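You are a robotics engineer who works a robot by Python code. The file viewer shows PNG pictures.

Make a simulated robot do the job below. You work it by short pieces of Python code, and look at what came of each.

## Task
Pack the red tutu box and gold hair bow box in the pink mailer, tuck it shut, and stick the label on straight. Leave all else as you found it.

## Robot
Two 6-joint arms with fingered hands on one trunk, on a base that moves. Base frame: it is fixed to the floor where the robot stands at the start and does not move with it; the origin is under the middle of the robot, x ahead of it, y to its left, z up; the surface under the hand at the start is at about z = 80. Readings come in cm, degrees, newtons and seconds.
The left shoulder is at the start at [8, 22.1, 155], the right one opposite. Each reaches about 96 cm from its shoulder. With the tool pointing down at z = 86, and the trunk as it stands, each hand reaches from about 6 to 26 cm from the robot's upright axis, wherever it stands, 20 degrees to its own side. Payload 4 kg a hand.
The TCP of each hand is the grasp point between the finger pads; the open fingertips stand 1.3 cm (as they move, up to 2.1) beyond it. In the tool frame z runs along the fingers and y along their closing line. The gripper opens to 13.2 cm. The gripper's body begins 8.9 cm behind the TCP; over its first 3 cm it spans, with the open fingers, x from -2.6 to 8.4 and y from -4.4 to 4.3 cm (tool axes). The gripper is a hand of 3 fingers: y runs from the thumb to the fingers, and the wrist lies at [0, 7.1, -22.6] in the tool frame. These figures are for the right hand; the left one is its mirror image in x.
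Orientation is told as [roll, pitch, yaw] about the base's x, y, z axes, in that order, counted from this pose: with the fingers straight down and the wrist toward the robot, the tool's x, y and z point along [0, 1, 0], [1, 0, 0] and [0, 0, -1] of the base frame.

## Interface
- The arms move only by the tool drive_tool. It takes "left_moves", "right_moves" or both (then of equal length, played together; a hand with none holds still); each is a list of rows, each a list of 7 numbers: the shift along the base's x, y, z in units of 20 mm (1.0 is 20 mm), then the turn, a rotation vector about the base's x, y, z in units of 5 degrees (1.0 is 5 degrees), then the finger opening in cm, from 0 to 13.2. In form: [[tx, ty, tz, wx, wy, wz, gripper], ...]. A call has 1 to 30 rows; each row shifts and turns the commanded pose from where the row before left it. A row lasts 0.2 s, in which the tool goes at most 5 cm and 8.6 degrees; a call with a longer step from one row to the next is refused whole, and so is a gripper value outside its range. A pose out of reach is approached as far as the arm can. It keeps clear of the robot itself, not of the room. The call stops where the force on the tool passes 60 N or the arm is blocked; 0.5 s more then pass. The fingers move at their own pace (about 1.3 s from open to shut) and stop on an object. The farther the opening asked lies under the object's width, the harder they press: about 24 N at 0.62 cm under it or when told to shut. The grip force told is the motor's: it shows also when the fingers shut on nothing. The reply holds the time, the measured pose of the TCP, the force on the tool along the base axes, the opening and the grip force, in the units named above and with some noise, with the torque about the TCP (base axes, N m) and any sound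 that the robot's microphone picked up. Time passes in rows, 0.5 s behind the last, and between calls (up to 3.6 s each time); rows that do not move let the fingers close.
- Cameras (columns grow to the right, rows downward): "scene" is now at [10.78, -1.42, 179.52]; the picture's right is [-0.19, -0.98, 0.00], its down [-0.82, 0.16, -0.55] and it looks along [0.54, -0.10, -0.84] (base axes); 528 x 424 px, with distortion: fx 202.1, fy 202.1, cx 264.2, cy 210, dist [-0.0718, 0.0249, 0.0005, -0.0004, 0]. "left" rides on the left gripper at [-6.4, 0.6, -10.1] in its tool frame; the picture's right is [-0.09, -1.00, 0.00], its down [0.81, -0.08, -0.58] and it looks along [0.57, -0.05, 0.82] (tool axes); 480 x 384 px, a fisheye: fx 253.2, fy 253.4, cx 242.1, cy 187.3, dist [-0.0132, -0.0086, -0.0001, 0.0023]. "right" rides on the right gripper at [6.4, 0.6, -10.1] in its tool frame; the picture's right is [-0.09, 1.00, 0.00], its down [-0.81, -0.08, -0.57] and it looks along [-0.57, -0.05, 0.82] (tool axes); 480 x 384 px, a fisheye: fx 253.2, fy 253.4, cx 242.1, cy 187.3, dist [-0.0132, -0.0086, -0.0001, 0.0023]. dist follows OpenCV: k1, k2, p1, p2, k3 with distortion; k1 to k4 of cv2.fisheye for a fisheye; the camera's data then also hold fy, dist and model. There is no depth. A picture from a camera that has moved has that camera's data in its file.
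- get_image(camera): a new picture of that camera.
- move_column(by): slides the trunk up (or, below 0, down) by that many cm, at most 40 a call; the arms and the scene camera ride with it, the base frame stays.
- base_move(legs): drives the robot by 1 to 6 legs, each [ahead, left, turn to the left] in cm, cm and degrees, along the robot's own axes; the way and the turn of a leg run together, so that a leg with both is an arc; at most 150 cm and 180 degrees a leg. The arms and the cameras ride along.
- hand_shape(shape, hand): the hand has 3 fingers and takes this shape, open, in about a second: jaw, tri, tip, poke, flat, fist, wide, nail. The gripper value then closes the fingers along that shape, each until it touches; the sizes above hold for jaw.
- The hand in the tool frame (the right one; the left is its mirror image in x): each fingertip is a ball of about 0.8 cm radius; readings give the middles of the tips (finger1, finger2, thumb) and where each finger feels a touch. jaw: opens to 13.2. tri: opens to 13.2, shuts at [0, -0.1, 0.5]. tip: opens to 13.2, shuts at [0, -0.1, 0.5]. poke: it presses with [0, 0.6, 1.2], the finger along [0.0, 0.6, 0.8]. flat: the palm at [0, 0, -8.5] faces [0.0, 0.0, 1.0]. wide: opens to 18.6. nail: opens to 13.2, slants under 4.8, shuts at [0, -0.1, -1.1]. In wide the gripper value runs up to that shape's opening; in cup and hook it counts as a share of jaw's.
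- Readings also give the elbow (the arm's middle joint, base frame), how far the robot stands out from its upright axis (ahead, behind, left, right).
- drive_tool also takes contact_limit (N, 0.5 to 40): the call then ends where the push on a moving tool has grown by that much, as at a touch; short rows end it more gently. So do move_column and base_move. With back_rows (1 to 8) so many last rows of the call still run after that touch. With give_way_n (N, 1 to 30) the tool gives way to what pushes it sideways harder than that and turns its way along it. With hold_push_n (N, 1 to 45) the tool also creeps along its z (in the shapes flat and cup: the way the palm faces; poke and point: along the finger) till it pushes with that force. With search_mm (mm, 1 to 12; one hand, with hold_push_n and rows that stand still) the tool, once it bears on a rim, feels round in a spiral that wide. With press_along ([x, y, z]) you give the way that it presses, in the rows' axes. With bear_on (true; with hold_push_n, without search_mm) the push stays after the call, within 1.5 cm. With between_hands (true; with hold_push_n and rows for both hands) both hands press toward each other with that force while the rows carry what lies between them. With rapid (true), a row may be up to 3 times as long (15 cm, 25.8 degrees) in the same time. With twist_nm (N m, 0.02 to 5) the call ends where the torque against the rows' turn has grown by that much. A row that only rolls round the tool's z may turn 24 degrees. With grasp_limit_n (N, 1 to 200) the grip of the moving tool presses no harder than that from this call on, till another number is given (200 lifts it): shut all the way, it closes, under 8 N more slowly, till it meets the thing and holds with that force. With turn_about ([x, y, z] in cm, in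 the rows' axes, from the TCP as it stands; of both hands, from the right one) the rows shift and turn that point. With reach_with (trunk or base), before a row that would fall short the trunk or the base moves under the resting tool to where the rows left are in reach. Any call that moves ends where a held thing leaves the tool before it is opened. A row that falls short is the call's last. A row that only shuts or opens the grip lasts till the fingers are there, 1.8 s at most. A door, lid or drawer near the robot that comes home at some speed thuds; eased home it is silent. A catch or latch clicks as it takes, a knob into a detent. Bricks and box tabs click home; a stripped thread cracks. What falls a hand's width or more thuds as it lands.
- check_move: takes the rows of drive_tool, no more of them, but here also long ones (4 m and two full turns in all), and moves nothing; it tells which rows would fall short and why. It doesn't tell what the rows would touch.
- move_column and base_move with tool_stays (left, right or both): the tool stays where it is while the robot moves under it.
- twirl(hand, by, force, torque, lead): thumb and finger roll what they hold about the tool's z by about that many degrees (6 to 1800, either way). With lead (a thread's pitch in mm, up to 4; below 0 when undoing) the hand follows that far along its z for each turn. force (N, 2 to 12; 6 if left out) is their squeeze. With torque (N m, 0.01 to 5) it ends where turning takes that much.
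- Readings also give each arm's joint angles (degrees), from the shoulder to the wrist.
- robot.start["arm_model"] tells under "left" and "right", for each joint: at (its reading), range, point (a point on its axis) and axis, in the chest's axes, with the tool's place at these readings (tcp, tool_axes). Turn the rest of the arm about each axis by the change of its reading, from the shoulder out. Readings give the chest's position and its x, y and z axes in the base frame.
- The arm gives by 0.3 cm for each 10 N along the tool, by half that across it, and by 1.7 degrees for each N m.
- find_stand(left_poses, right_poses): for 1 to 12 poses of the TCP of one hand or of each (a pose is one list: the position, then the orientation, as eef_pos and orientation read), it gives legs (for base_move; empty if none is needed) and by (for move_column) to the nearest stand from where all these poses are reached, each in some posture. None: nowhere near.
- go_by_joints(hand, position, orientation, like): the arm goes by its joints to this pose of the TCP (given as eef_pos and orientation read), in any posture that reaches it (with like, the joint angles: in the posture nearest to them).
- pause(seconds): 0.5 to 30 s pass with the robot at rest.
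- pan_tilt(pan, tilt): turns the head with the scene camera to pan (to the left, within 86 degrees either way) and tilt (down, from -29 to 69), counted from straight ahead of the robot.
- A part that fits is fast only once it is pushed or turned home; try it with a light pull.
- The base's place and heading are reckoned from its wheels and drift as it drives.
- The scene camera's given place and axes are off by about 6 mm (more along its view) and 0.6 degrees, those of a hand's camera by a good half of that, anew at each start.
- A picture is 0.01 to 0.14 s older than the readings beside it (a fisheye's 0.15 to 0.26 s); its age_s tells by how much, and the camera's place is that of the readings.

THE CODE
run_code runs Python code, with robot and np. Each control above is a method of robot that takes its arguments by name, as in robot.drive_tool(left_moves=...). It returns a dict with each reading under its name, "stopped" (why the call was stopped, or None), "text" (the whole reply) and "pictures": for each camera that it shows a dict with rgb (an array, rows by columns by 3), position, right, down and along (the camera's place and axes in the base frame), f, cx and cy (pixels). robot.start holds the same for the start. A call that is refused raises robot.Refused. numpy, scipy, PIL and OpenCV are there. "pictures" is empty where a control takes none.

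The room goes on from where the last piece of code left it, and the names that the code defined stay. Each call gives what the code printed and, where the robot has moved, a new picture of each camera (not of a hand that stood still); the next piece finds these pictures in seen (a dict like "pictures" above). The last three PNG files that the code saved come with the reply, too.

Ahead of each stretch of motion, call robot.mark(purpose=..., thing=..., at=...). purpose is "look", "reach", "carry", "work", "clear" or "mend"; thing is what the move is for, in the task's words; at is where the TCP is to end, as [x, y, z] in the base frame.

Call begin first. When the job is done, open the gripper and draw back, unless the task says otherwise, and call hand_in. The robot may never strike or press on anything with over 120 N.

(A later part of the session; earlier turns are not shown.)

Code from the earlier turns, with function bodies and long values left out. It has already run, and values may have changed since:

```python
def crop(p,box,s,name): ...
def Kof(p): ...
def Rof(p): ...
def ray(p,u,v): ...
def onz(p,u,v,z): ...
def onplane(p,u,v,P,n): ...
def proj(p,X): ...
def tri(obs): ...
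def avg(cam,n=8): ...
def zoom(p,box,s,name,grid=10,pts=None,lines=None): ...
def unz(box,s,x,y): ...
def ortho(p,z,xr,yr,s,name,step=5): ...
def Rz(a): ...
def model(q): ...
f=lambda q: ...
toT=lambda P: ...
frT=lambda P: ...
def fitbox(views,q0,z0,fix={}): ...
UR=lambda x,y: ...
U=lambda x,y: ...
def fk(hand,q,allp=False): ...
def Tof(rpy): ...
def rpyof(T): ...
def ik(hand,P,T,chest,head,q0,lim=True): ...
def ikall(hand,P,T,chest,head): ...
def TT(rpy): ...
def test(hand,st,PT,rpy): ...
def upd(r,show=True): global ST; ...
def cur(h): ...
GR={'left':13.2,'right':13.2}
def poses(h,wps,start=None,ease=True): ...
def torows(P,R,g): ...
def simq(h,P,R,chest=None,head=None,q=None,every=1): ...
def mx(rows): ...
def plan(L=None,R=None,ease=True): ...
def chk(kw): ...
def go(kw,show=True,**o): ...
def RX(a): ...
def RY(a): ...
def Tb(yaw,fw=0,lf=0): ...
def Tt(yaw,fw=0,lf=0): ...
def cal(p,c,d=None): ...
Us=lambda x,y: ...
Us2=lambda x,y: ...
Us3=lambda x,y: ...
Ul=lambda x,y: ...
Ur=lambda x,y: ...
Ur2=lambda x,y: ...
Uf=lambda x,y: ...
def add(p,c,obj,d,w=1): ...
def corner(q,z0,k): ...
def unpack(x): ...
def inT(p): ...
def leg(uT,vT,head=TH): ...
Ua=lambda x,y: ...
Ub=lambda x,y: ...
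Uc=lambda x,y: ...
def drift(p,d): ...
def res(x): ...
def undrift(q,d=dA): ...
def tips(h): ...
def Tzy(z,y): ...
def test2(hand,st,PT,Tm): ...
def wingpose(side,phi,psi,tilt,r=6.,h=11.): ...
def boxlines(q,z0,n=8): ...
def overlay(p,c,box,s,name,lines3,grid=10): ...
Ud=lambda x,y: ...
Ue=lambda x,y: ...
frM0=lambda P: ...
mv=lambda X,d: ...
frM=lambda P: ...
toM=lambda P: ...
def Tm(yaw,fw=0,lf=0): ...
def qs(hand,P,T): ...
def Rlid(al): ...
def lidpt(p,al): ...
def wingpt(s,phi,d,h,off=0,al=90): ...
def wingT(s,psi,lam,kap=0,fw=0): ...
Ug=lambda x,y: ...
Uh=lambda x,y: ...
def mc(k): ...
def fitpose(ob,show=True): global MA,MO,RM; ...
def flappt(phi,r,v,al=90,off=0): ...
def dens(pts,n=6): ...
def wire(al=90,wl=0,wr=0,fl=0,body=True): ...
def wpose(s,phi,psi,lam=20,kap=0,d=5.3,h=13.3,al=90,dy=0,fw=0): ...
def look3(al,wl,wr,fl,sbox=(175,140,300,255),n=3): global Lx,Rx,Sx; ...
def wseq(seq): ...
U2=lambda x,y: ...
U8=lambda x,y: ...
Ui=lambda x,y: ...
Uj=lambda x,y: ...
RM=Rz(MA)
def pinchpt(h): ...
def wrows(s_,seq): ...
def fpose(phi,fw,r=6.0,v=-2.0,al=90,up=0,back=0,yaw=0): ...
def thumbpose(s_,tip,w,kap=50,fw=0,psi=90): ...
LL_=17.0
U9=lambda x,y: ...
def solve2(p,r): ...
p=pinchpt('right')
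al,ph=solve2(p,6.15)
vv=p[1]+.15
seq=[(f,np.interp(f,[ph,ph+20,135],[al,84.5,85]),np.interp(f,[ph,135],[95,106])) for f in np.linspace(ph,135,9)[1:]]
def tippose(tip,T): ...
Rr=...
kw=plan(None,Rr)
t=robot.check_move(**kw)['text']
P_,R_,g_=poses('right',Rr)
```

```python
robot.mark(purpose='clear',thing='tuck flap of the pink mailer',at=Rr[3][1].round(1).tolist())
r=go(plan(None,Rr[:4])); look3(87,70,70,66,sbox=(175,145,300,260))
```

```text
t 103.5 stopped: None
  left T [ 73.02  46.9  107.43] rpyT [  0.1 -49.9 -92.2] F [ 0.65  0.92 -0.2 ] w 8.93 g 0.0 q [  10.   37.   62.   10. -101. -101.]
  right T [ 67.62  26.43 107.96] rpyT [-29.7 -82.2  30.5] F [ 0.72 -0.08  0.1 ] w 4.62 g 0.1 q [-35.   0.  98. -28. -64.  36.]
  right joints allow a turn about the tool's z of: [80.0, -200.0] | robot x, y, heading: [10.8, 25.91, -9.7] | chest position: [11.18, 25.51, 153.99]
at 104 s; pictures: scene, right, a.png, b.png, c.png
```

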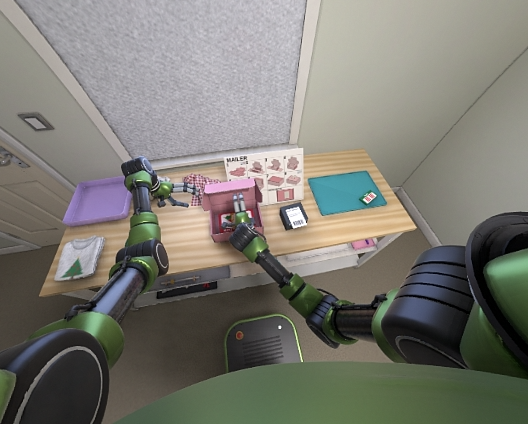

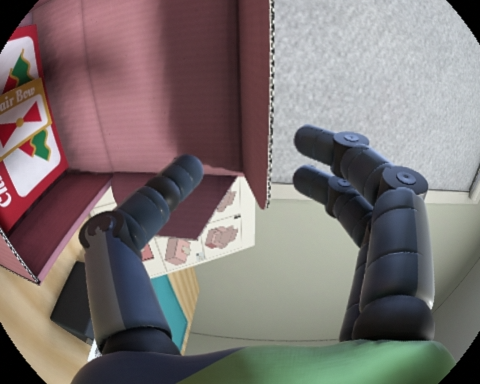

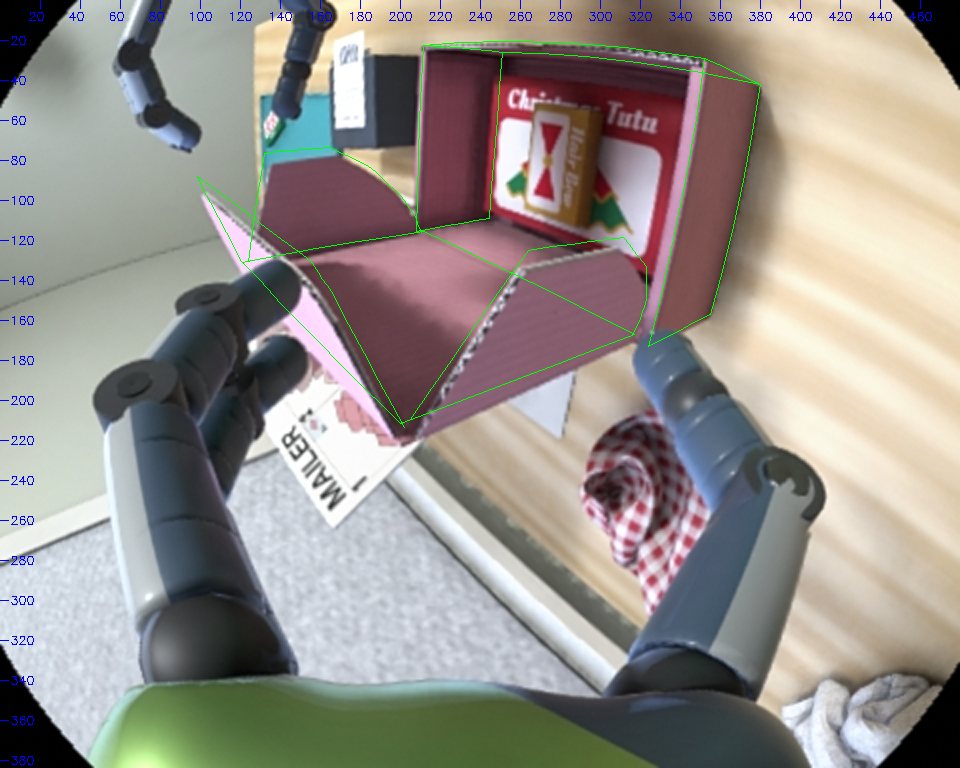

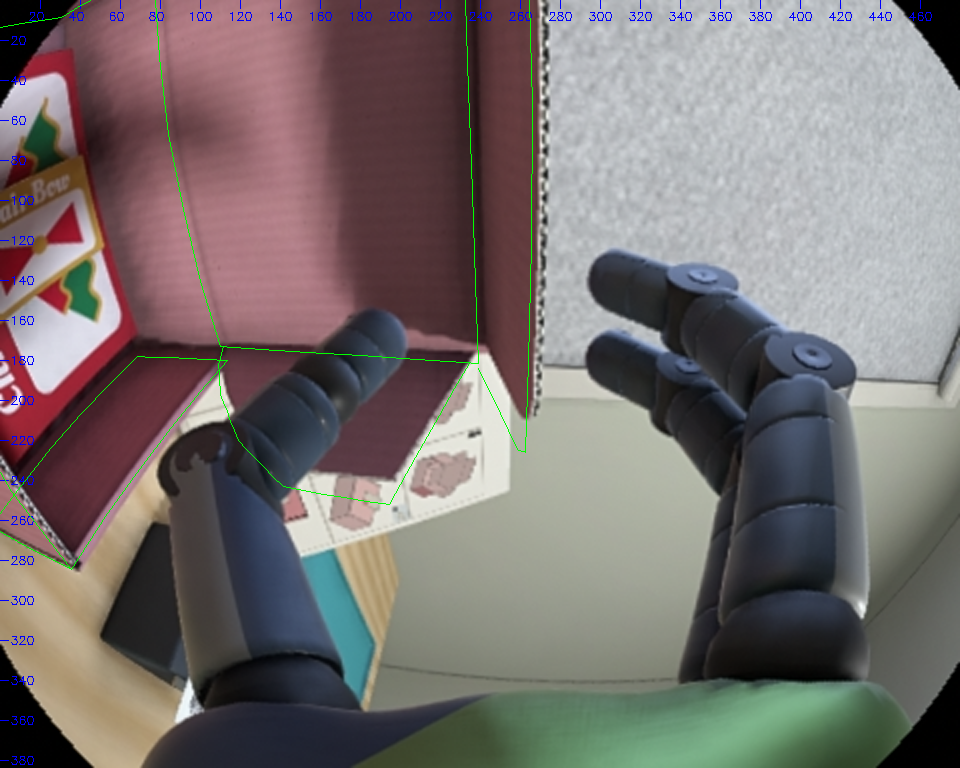

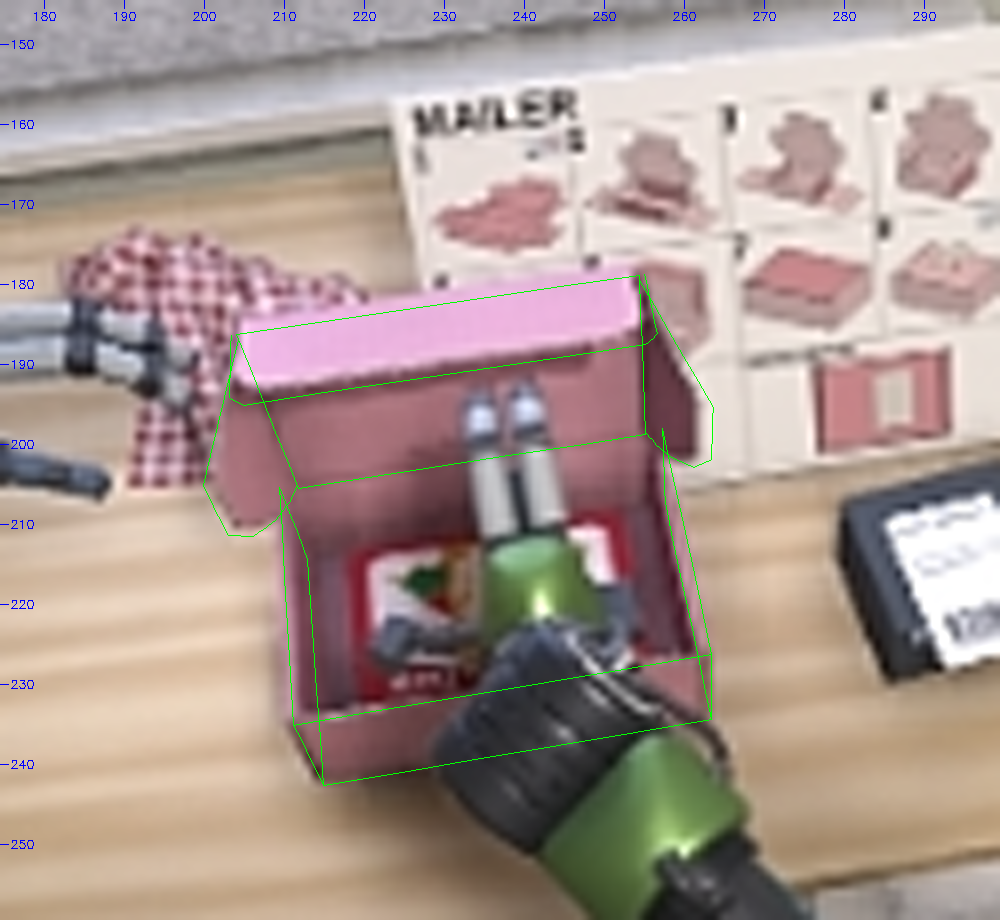

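```python
Rr=[(8,*tippose([-4.0,-14,28.5],Tb(50,52,22)),7.5),(10,*thumbpose(-1,[5.6,-15.4,21.4],10,50,15),10.)]
L=[(8,*thumbpose(1,[3.0,19.0,22.8],9.5,50,6),9.5),(10,*thumbpose(1,[5.6,15.4,21.4],10,50,15),10.)]
for h,w in (('left',L),('right',Rr)):
    P_,R_,g_=poses(h,w); simq(h,P_,R_,every=6)
    for i in range(8,len(P_),2): print(i,toM(P_[i]+R_[i]@[0,g_[i]/2+.8,.5]),toM(P_[i]+R_[i]@[0,-g_[i]/2-.8,.5]))
kw=plan(L,Rr); t=robot.check_move(**kw)['text']; print(t,{k:mx(v) for k,v in kw.items()})
if 'fall short' not in t and max(mx(v)[1] for v in kw.values())<8.6:
    robot.mark(purpose='reach',thing='lid wings of the pink mailer',at=L[-1][1].round(1).tolist())
    go(kw); print(toM(tips('left')),toM(tips('right'))); look3(89,72,72,66,sbox=(175,145,300,260))
```

```text
0 [  10.   37.   61.   10. -100. -101.] 0.0
6 [  9.  36.  63.  11. -96. -99.] 0.0
12 [  8.  34.  65.  11. -90. -97.] 0.0
18 [  5.  32.  66.  11. -84. -96.] 0.0
8 [ 2.1  11.8  31.25] [ 2.98 18.93 22.79]
10 [ 2.39 11.12 31.13] [ 3.57 18.32 22.63]
12 [ 2.67 10.34 30.91] [ 4.15 17.61 22.37]
14 [ 2.93  9.47 30.6 ] [ 4.71 16.81 22.04]
16 [ 3.17  8.51 30.24] [ 5.26 15.92 21.66]
18 [ 3.3   7.85 29.97] [ 5.6  15.31 21.39]
0 [-35.   0.  97. -28. -64.  36.] 0.0
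6 [-15.   1. 109. -12. -86. -11.] 0.0
12 [ -4.  10. 101.  -2. -91. -54.] 0.0
18 [  0.  32.  65.  10. -83. -92.] 0.0
8 [ -2.17 -11.65  31.92] [ -5.75 -16.33  25.03]
10 [ -2.13 -10.95  31.92] [ -4.9  -16.69  24.71]
12 [ -1.33 -10.17  31.66] [ -2.97 -16.77  24.1 ]
14 [ 0.07 -9.33 31.16] [ -0.21 -16.52  23.24]
16 [ 1.92 -8.44 30.49] [  3.18 -15.91  22.17]
18 [ 3.3  -7.85 29.97] [  5.6  -15.31  21.39]
every row is in reach
left fingertips at the last pose, as now bent (base frame): [[80.0, 24.5, 109.2], [82.3, 24.1, 109.8], [84.3, 30.9, 101.7]]
right fingertips at the last pose, as now bent (base frame): [[77.5, 6.9, 107.4], [79.8, 6.4, 108.0], [79.2, 2.4, 103.2]] {'left_moves': (np.float64(0.54), np.float64(0.98)), 'right_moves': (np.float64(2.12), np.float64(6.45))}
t 108.2 stopped: None
  left T [ 76.83  41.41 105.88] rpyT [  22.4  -47.8 -106.7] F [-0.05 -0.92 -0.5 ] w 9.9 g 0.1 q [  5.  31.  67.  11. -85. -96.]
  right T [ 77.14  17.45 105.8 ] rpyT [-23.  -47.7 107.8] F [-0.16 -0.23  0.  ] w 10.02 g 0.0 q [  0.  32.  67.  10. -83. -92.]
  left joints allow a turn about the tool's z of: [70.0, -70.0] | right joints allow a turn about the tool's z of: [70.0, -70.0] | robot x, y, heading: [10.8, 25.91, -9.7] | chest position: [11.21, 25.48, 153.93]
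[[ 2.3   7.78 29.53]
 [ 4.55  7.88 30.19]
 [ 5.66 15.29 21.4 ]] [[  2.37  -7.91  29.58]
 [  4.7   -7.96  30.17]
 [  5.85 -15.53  21.26]]
at 108 s; pictures: scene, right, left, a.png, b.png, c.png
```

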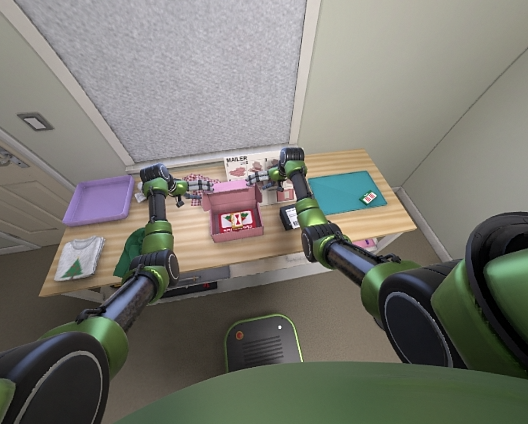

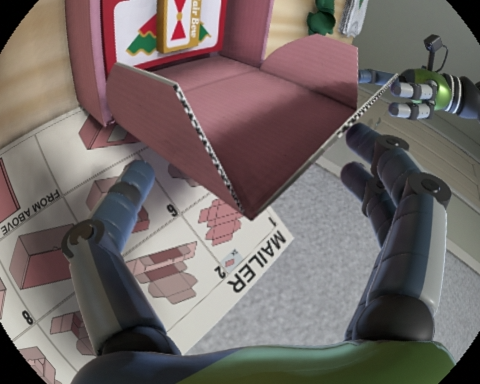

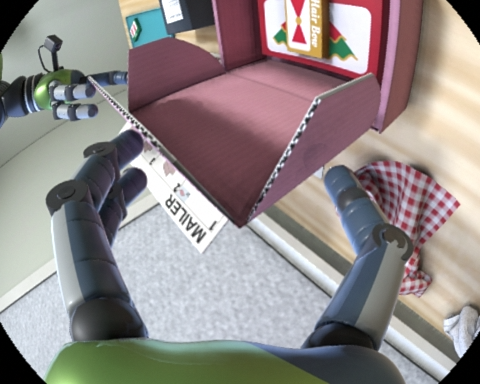

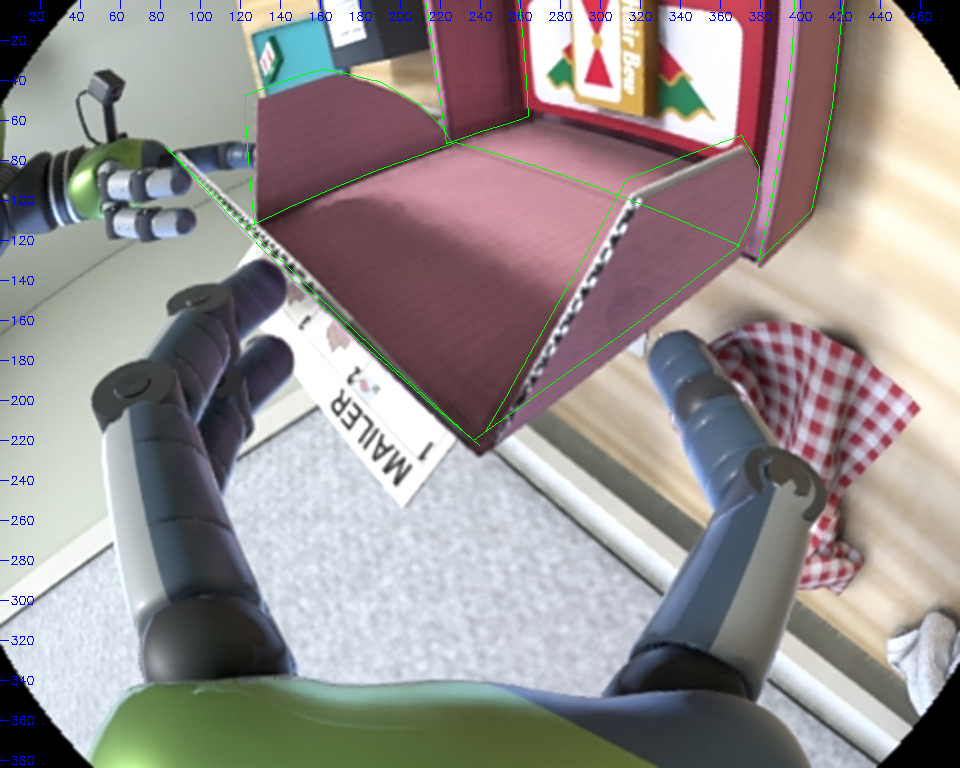

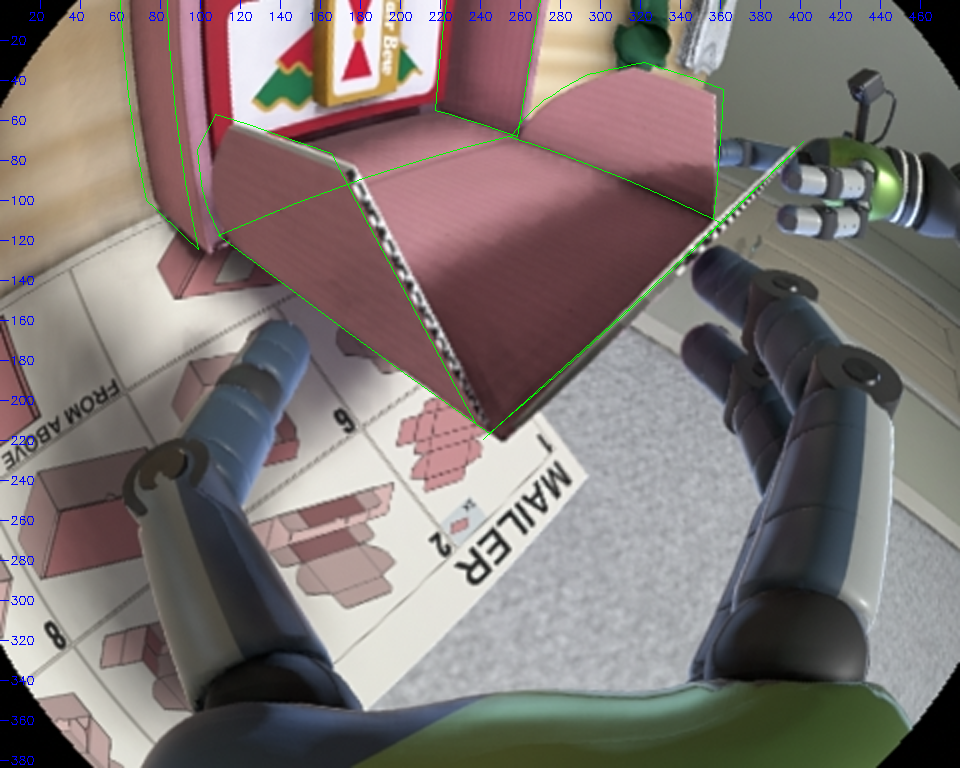

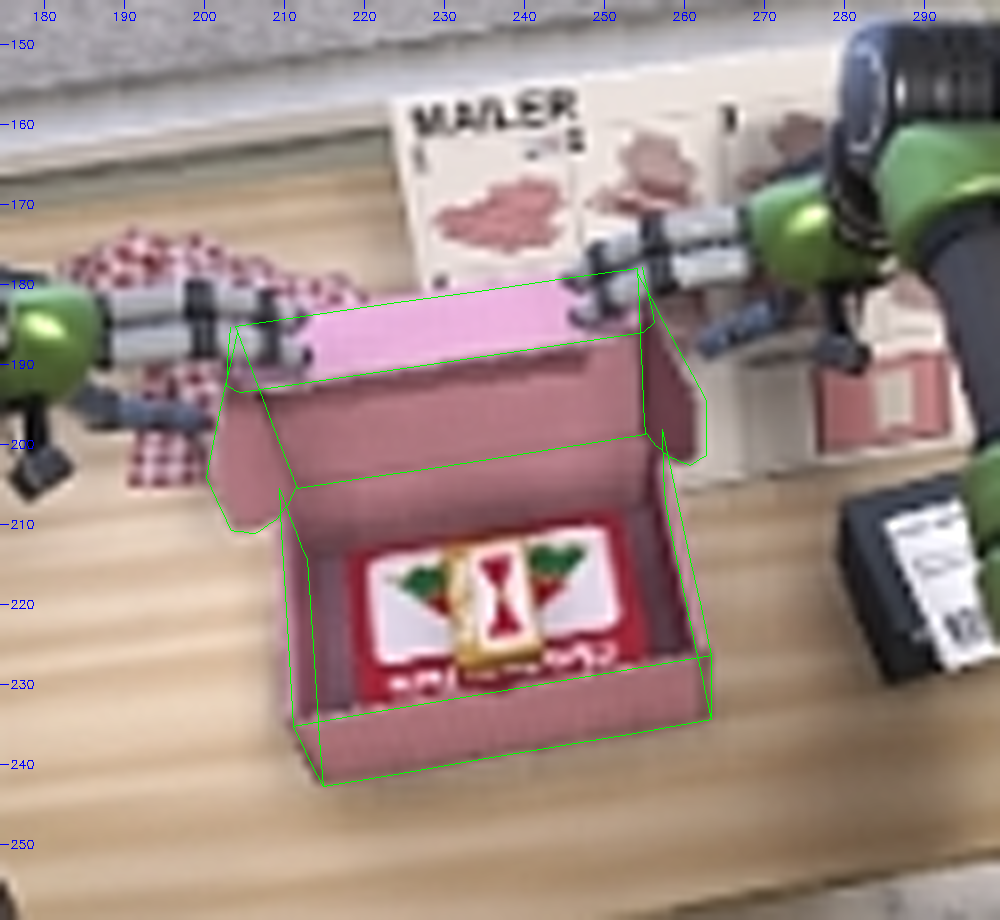

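```python
MO=frM([0,.2,0])
robot.mark(purpose='work',thing='lid of the pink mailer',at=frM(wingpt(1,98,2.8,12.4,.95,35)).round(1).tolist())
def a2(s_,al,phi=99,w=10,fw=15,d=2.8,h=12.4,du=0): return (*thumbpose(s_,wingpt(s_,phi,d,h,.95,al)+[du,0,0],w,50,fw),w)
W={h:[(2,*thumbpose(s_,[5.6,s_*13.3,21.4],10,50,15),10),(2,*a2(s_,89))]+[(1,*a2(s_,al,fw=fw)) for al,fw in [(86,15),(82,14),(78,13),(74,12)]] for h,s_ in (('left',1),('right',-1))}
kw=plan(W['left'],W['right'],ease=False)
for k in kw: kw[k]+=[[0]*6+[10]]*3
t=robot.check_move(**kw)['text']; print(t,{k:mx(v) for k,v in kw.items()})
if 'fall short' not in t:
    r=go(kw,contact_limit=10); print(toM(tips('left')),toM(tips('right'))); look3(74,99,99,66,sbox=(175,145,300,260))
```

```text
every row is in reach
left fingertips at the last pose, as now bent (base frame): [[76.4, 21.7, 108.3], [78.7, 21.4, 108.9], [80.6, 28.7, 100.1]]
right fingertips at the last pose, as now bent (base frame): [[74.8, 12.7, 108.4], [77.1, 12.4, 108.9], [76.5, 4.7, 100.0]] {'left_moves': (np.float64(1.02), np.float64(1.0)), 'right_moves': (np.float64(1.37), np.float64(1.0))}
t 112.2 stopped: None
  left T [ 73.78  38.39 104.75] rpyT [  18.8  -48.7 -103.8] F [0.85 0.35 0.8 ] w 9.82 g 0.1 q [  2.  27.  73.  11. -88. -92.]
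  right T [ 73.51  21.07 104.65] rpyT [-18.5 -48.6 104.4] F [ 0.48 -0.43  1.  ] w 9.82 g 0.2 q [ -4.  27.  72.   9. -87. -87.]
  left_mean force: [0.44, 0.6, 0.25] | left_touch: [-, -, [0.12, -5.46, 1.01]] | right_mean force: [0.2, -0.86, 0.3] | right_touch: [-, -, [-0.13, -5.44, 0.97]] | left joints allow a turn about the tool's z of: [70.0, -100.0] | right joints allow a turn about the tool's z of: [90.0, -70.0] | robot x, y, heading: [10.8, 25.91, -9.7] | chest position: [11.18, 25.49, 153.93]
[[-0.6   4.59 28.5 ]
 [ 1.68  4.7  29.06]
 [ 2.38 12.15 20.16]] [[ -1.03  -4.46  28.55]
 [  1.33  -4.52  29.01]
 [  1.99 -12.08  20.05]]
at 112 s; pictures: scene, right, left, a.png, b.png, c.png
```

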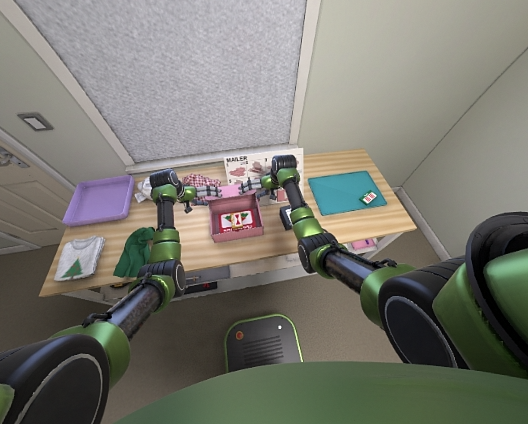

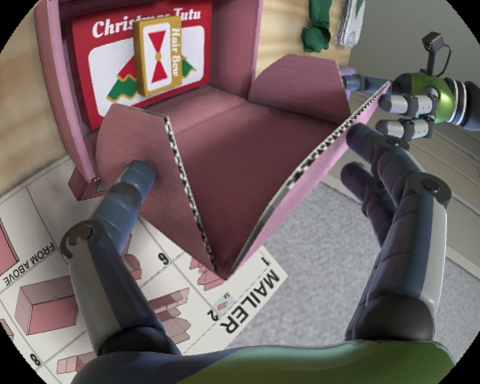

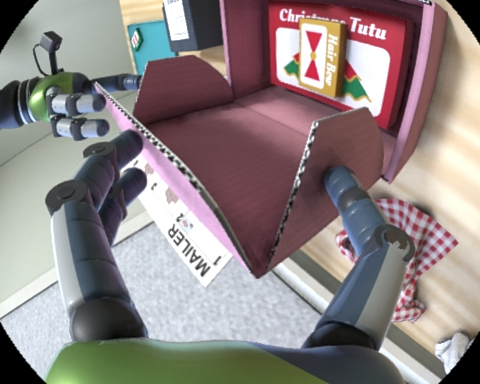

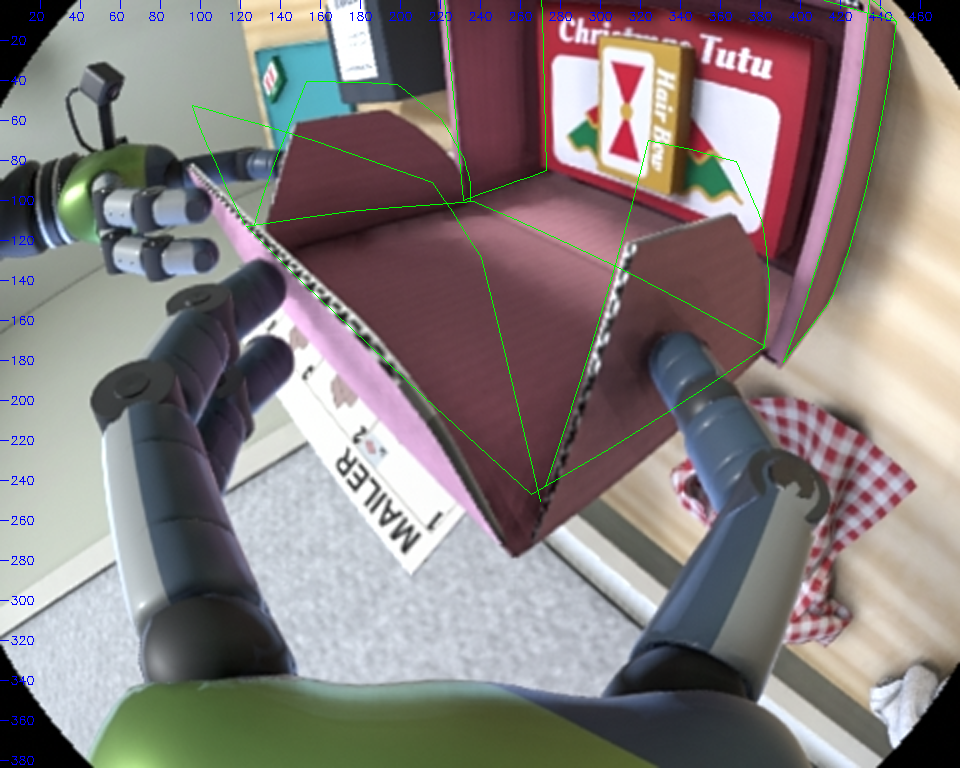

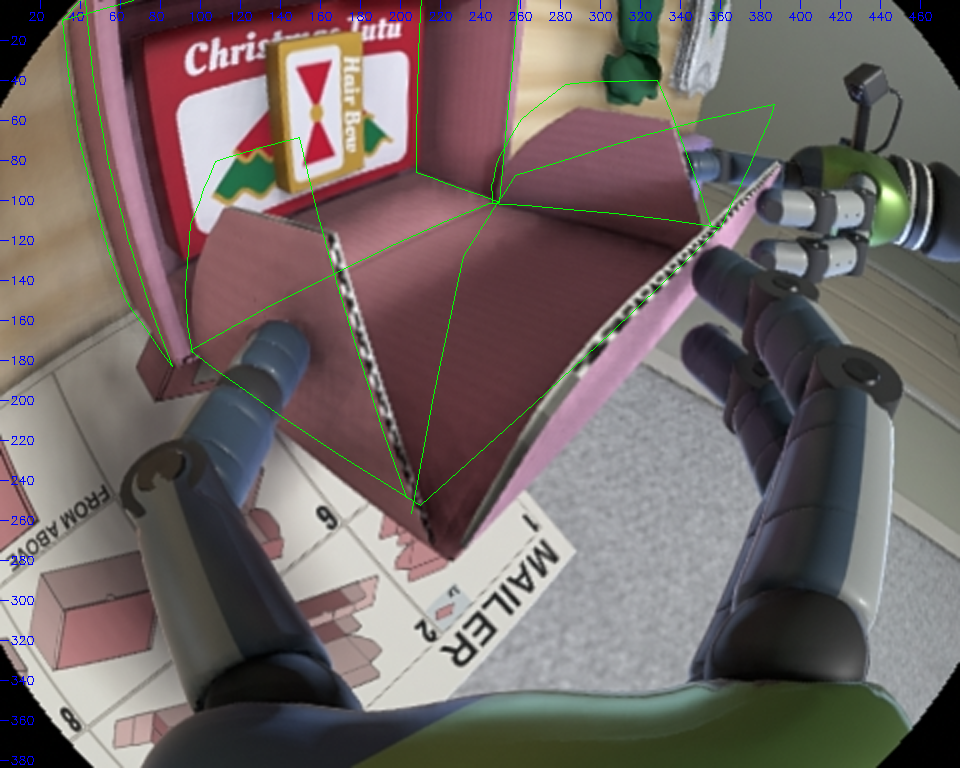

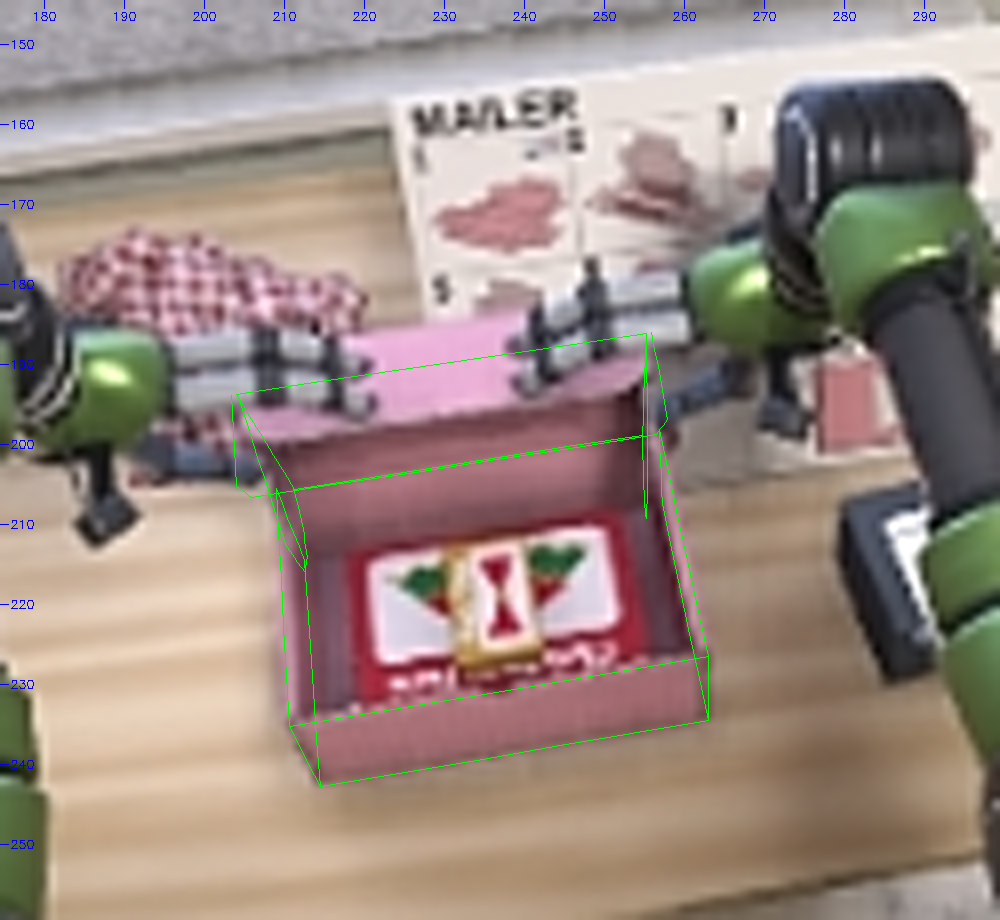

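```python
Lc=cal(Lx,'left'); Rc=cal(Rx,'right')
for k,a,b in [('Lcorner',U2(516,556),U2(703,249)),('Rcorner',U2(264,251),U2(452,559)),('Ltip',U2(631,246),U2(676,123)),('Rtip',U2(296,124),U2(333,234))]:
    X,e=tri([(Lc,*a),(Rc,*b)]); X=toM(X); print(k,X,np.round(e,2),np.degrees(np.arctan2(X[2]-9,8.5-X[0])),np.hypot(X[2]-9,8.5-X[0]))
def a3(s_,th,fm):
    """thumb tip th, middle of the two fingertips fm (mailer frame), finger pair level"""
    th=np.array(th,float); fm=np.array(fm,float); y=fm-th; D=np.linalg.norm(y); y/=D
    x=np.cross(y,[0,0,-1.]); x/=np.linalg.norm(x); z=np.cross(x,y)
    T=np.c_[x,y,z]; return frM((th+fm)/2+T@np.array([0,.02,-.47])),RM@T,D-1.65
def ridge(al): return lidpt([8.7,0,9+LL_+.12],al)
for al,du in [(82,-4.0),(70,-2.2),(55,-.3),(35,0)]:
    o=[]
    for h,s_ in (('left',1),('right',-1)):
        fm=ridge(al)+[0,s_*5.6,.8]; P,T,w=a3(s_,fm+[du,s_*6.55,-6.6],fm); o+=[qs(h,P,T),round(w,1)]
    print(al,o)
```

```text
Lcorner [ 5.79 11.76 25.42] [0.67 0.67] 80.64591750130967 16.645666020891213
Rcorner [  5.88 -11.25  25.48] [0.69 0.69] 80.97500863582155 16.685417828026214
Ltip [-1.23 10.92 21.56] [0. 0.] 52.24309515420278 15.88763620577773
Rtip [ -1.19 -10.26  21.33] [0.02 0.02] 51.838921052097284 15.682149766712383
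82 [[[-2, 32, 67, 1, -98, -56]], np.float64(8.5), [[-8, 33, 64, 1, -97, -51]], np.float64(8.5)]
70 [[[0, 30, 68, 3, -96, -70]], np.float64(7.9), [[-6, 31, 66, 3, -95, -66]], np.float64(7.9)]
55 [[[1, 30, 64, 5, -94, -87]], np.float64(7.7), [[-5, 30, 63, 5, -93, -83]], np.float64(7.7)]
35 [[[1, 23, 67, 5, -91, -90]], np.float64(7.6), [[-5, 24, 66, 5, -90, -86]], np.float64(7.6)]
at 112 s; pictures: none, as the robot has not moved
```

```python
def a3row(s_,al,up,du,dz=-6.6,thv=12.12,uoff=0):
    fm=ridge(al)+[uoff,s_*5.6,up]; th=np.array([fm[0]+du,s_*thv,fm[2]+dz]); return a3(s_,th,fm)
W={}
for h,s_ in (('left',1),('right',-1)):
    th=toM(tips(h))[2]; th[1]=s_*12.1
    W[h]=[(3,*a3(s_,th,[3.4,s_*5.1,28.5])),(3,*a3(s_,th,ridge(81.5)+[-.15,s_*5.6,1.6]))]
    W[h]+=[(1,*a3row(s_,al,up,du,dz,uoff=-.15)) for al,up,du,dz in [(81,.85,-3.85,-6.7),(78,.6,-3.5,-6.5),(74.5,.5,-2.9,-6.4),(71,.45,-2.35,-6.4),(67,.4,-1.8,-6.3),(63,.35,-1.2,-6.3)]]
GR['left']=GR['right']=10
kw=plan(W['left'],W['right'],ease=False)
for k in kw: kw[k]+=[[0]*6+[kw[k][-1][6]]]*3
t=robot.check_move(**kw)['text']; print(t,{k:mx(v) for k,v in kw.items()},[round(r_[6],1) for r_ in kw['left_moves']])
if 'fall short' not in t and max(mx(v)[1] for v in kw.values())<8.6:
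    r=go(kw,contact_limit=10); print(toM(tips('left')),toM(tips('right'))); look3(63,96,96,80,sbox=(175,145,300,260))
```

```text
every row is in reach
left fingertips at the last pose, as now bent (base frame): [[76.7, 21.5, 105.2], [79.1, 21.6, 105.3], [77.8, 30.1, 97.4]]
right fingertips at the last pose, as now bent (base frame): [[75.5, 12.6, 105.4], [77.8, 11.8, 105.4], [73.7, 4.2, 97.4]] {'left_moves': (np.float64(0.94), np.float64(7.17)), 'right_moves': (np.float64(0.94), np.float64(7.02))} [9.8, 9.5, 9.3, 9.1, 9.0, 8.9, 8.5, 8.2, 7.9, 7.8, 7.6, 7.5, 7.5, 7.5, 7.5]
t 116.7 stopped: None
  left T [ 72.34  38.94 101.79] rpyT [  0.2 -43.7 -79.1] F [-0.13 -0.43  1.3 ] w 7.1 g 1.0 q [  0.  28.  69.   4. -96. -79.]
  right T [ 72.77  20.46 101.76] rpyT [  0.5 -43.6  79.5] F [-0.23  0.16  2.1 ] w 6.57 g 1.1 q [ -6.  30.  65.   4. -95. -74.]
  left_mean force: [-0.71, 0.53, 3.74] | left_touch: [-, [1.53, 4.33, 0.96], [-0.07, -3.68, 0.96]] | right_mean force: [-0.32, -0.46, 2.93] | right_touch: [-, [-1.51, 4.66, 1.18], [-0.04, -3.19, 1.0]] | left joints allow a turn about the tool's z of: [90.0, -130.0] | right joints allow a turn about the tool's z of: [90.0, -90.0] | robot x, y, heading: [10.8, 25.91, -9.7] | chest position: [11.1, 25.41, 153.87]
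[[-0.57  5.53 24.6 ]
 [ 1.87  5.86 24.71]
 [-0.52 12.03 18.64]] [[ -0.3   -5.76  24.35]
 [  2.22  -5.58  24.86]
 [ -0.22 -11.66  19.  ]]
at 117 s; pictures: scene, right, left, a.png, b.png, c.png
```

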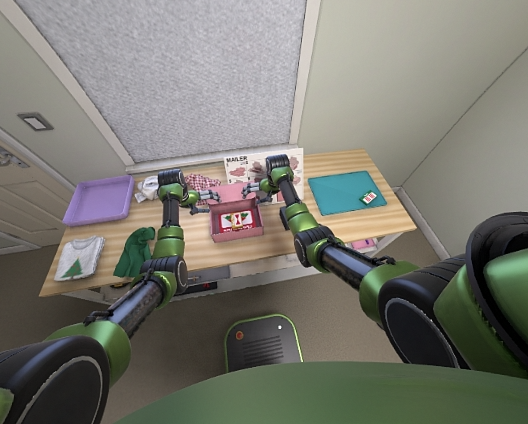

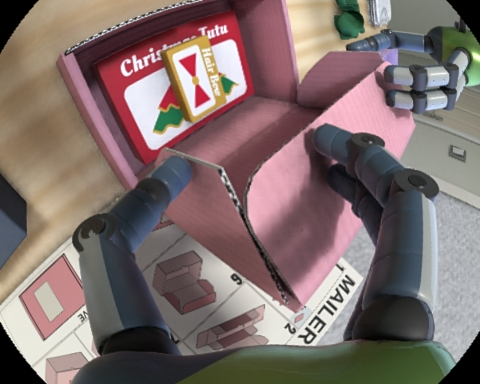

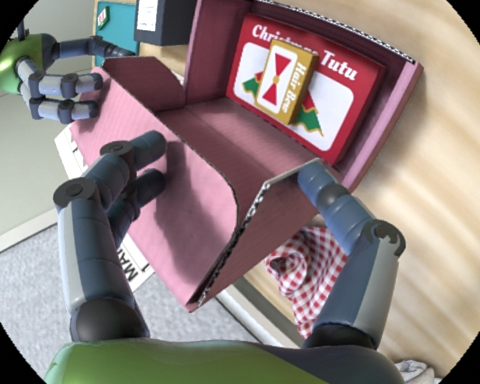

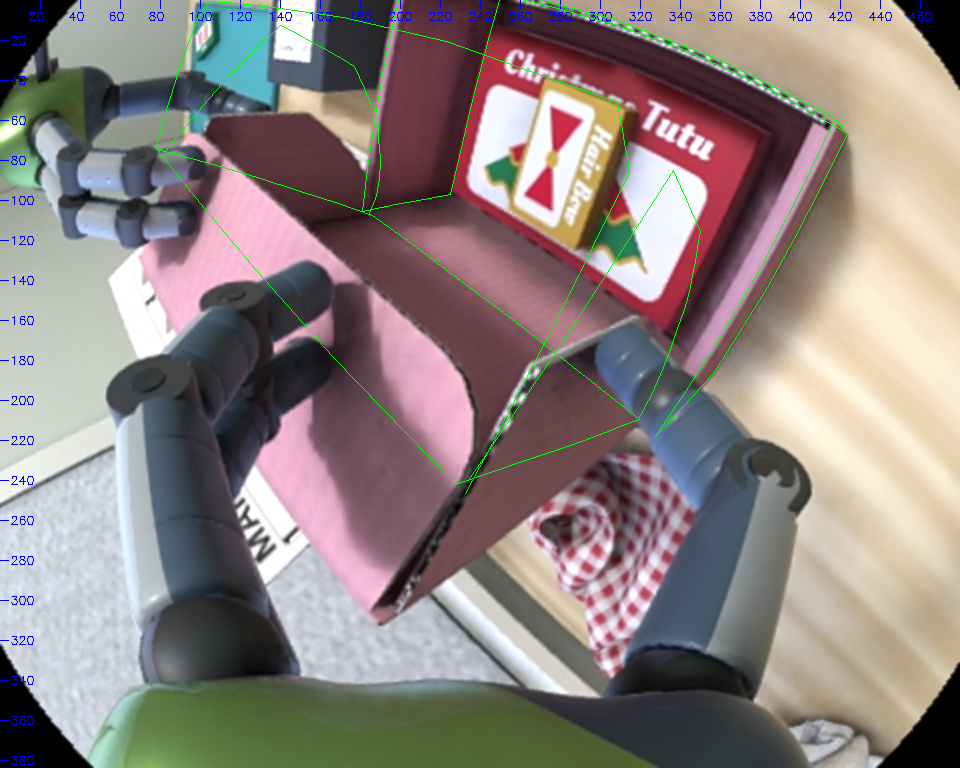

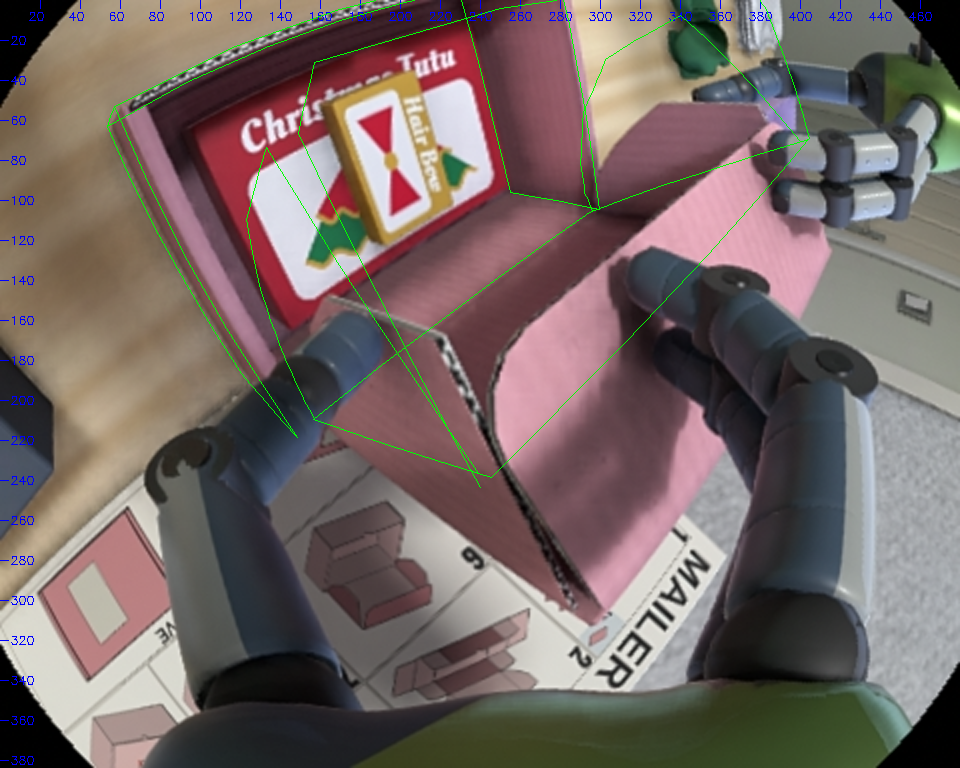

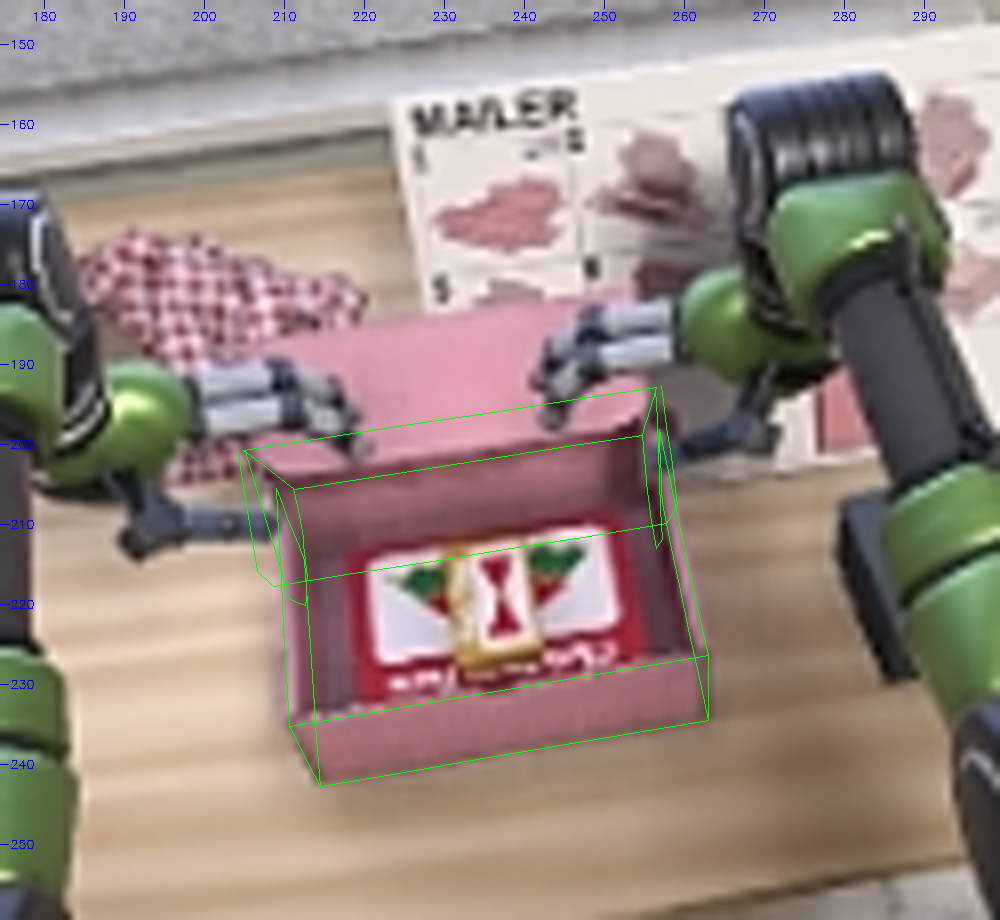

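```python
def wT2(s_,psi,lam,kap,al=90):
    T=Rlid(al)@Rz(s_*psi)@Tb(180,0,-s_*lam); k=np.radians(kap)
    return np.c_[T[:,0],T[:,1]*np.cos(k)-T[:,2]*np.sin(k),T[:,2]*np.cos(k)+T[:,1]*np.sin(k)]
def wp2(s_,phi,al,lam=45,kap=20,d=6.2,h=11.8,back=0,psi=None,du=0,dz=0):
    T=wT2(s_,phi if psi is None else psi,lam,kap,al); T0w=wT2(s_,phi,lam,0,al)
    tip=wingpt(s_,phi,d,h,.05,al)-T0w[:,2]*back+[du,0,dz]
    return frM(tip-T@np.array([0,0,.45])),RM@T
W={}
for h,s_ in (('left',1),('right',-1)):
    GR[h]=7.3
    W[h]=[(3,*a3(s_,[-1.2,s_*14.2,20.8],[-1.3,s_*7.4,26.6])),(3,*a3(s_,[-3.6,s_*16.2,23.0],[-4.0,s_*9.2,27.4])),(7,*wp2(s_,73,88,back=5.2),4.6)]
    P_,R_,g_=poses(h,W[h]); simq(h,P_,R_,every=4)
    if s_>0:
        for i in range(len(P_)): print(i,toM(P_[i]+R_[i]@[1.2,g_[i]/2+.8,.5]),toM(P_[i]+R_[i]@[0,-g_[i]/2-.8,.5]),round(g_[i],1))
    for al in (88,65,45):
        P,T=wp2(s_,96,al); print(al,qs(h,P,T),'wrist',toM(P+T@[0,7.1,-22.6]),'cam',toM(P+T@[-8.4*s_,.6,-10]))
kw=plan(W['left'],W['right']); t=robot.check_move(**kw)['text']; print(t,{k:mx(v) for k,v in kw.items()})
```

```text
0 [  0.  29.  67.   4. -95. -79.] 0.0
4 [   1.   30.   71.   -2. -101.  -92.] 0.0
8 [  0.  18.  92.  -9. -94. -96.] 0.0
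12 [  2.   4. 100.  -8. -58. -98.] 0.0
13 [  2.   3.  99.  -8. -53. -98.] 0.0
0 [ 1.79  5.99 24.62] [-0.56 12.09 18.47] 7.3
1 [ 1.57  6.21 24.99] [-0.59 12.45 18.9 ] 7.3
2 [ 1.02  6.63 25.66] [-0.74 13.1  19.69] 7.3
3 [ 0.22  7.16 26.34] [-1.06 13.86 20.52] 7.3
4 [-0.7   7.8  26.86] [-1.73 14.66 21.42] 7.1
5 [-1.99  8.53 27.3 ] [-2.91 15.49 22.38] 6.9
6 [-2.79  9.1  27.39] [-3.6  16.12 22.98] 6.6
7 [-3.15  9.57 27.36] [-3.28 16.39 23.15] 6.3
8 [-3.43 10.03 27.28] [-2.91 16.61 23.33] 6.0
9 [-3.57 10.47 27.12] [-2.48 16.79 23.49] 5.7
10 [-3.5  10.88 26.85] [-1.92 16.93 23.6 ] 5.3
11 [-3.17 11.25 26.44] [-1.18 17.02 23.6 ] 5.0
12 [-2.64 11.55 25.98] [-0.36 17.06 23.51] 4.7
13 [-2.25 11.69 25.68] [ 0.16 17.08 23.41] 4.6
88 [[-12, 8, 87, -38, -61, -55]] wrist [-15.73  10.43  37.  ] cam [-11.38  12.63  21.26]
65 [[-15, -3, 80, -74, -40, -9]] wrist [-24.75  10.43  25.31] cam [-14.59  12.63  12.52]
45 [[-17, 4, 48, -123, -52, 53]] wrist [-28.32  10.43  12.96] cam [-14.4   12.63   4.41]
0 [ -6.  31.  63.   4. -94. -74.] 0.0
4 [  -5.   31.   70.   -1. -101.  -87.] 0.0
8 [ -6.  20.  90. -10. -95. -91.] 0.0
12 [ -6.   5.  99. -14. -59. -90.] 0.0
13 [ -6.   4.  98. -14. -54. -90.] 0.0
88 [[-19, 10, 84, -41, -64, -49]] wrist [-15.73 -10.43  37.  ] cam [-11.38 -12.63  21.26]
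65 [[-23, 0, 77, -75, -47, -6]] wrist [-24.75 -10.43  25.31] cam [-14.59 -12.63  12.52]
45 [[-25, 8, 43, -117, -58, 50]] wrist [-28.32 -10.43  12.96] cam [-14.4  -12.63   4.41]
every row is in reach
left fingertips at the last pose, as now bent (base frame): [[73.8, 28.6, 104.0], [75.1, 27.7, 105.8], [80.1, 34.8, 103.0]]
right fingertips at the last pose, as now bent (base frame): [[70.2, 6.7, 104.1], [71.5, 7.5, 106.0], [74.0, -0.7, 103.2]] {'left_moves': (np.float64(1.62), np.float64(7.84)), 'right_moves': (np.float64(1.64), np.float64(7.84))}
at 117 s; pictures: scene
```

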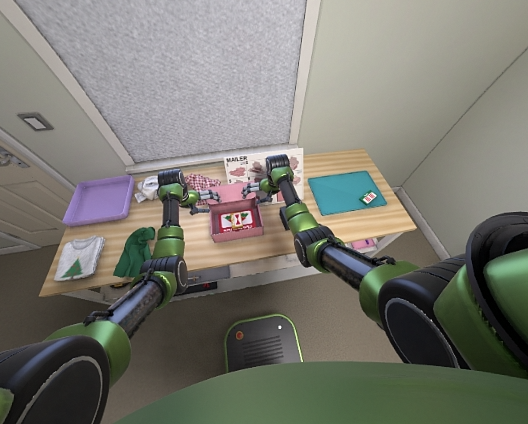

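```python
LAM=40
for h,s_ in (('left',1),('right',-1)):
    W[h][2]=(7,*wp2(s_,73,88,lam=LAM,back=5.2),4.6)
kw=plan(W['left'],W['right']); t=robot.check_move(**kw)['text']; print(t,{k:mx(v) for k,v in kw.items()})
if 'fall short' not in t:
    robot.mark(purpose='mend',thing='lid wings of the pink mailer',at=wp2(1,73,88,lam=LAM)[0].round(1).tolist())
    go(kw); print(toM(tips('left')),toM(tips('right'))); look3(88,73,73,66,sbox=(175,145,300,260))
```

```text
every row is in reach
left fingertips at the last pose, as now bent (base frame): [[74.1, 28.5, 104.5], [75.6, 27.5, 106.2], [80.3, 34.7, 103.3]]
right fingertips at the last pose, as now bent (base frame): [[70.5, 6.7, 104.6], [72.0, 7.6, 106.3], [74.2, -0.6, 103.5]] {'left_moves': (np.float64(1.63), np.float64(7.11)), 'right_moves': (np.float64(1.64), np.float64(7.11))}
t 120.3 stopped: None
  left T [ 70.93  44.21 104.63] rpyT [  43.2  -13.6 -119.9] F [-0.25  0.26  0.  ] w 4.74 g 0.1 q [  1.   6. 100. -10. -60. -98.]
  right T [ 71.05  15.12 104.59] rpyT [-43.3 -13.9 120.9] F [0.26 0.25 0.2 ] w 4.49 g 0.0 q [ -7.   7.  99. -15. -62. -92.]
  left joints allow a turn about the tool's z of: [50.0, -300.0] | right joints allow a turn about the tool's z of: [290.0, -50.0] | robot x, y, heading: [10.8, 25.91, -9.7] | chest position: [11.02, 25.51, 153.88]
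[[-3.52 11.95 24.36]
 [-1.81 11.41 25.87]
 [ 0.4  17.04 23.7 ]] [[ -3.63 -12.02  24.3 ]
 [ -1.9  -11.45  25.92]
 [  0.31 -17.02  23.67]]
at 120 s; pictures: scene, right, left, a.png, b.png, c.png
```

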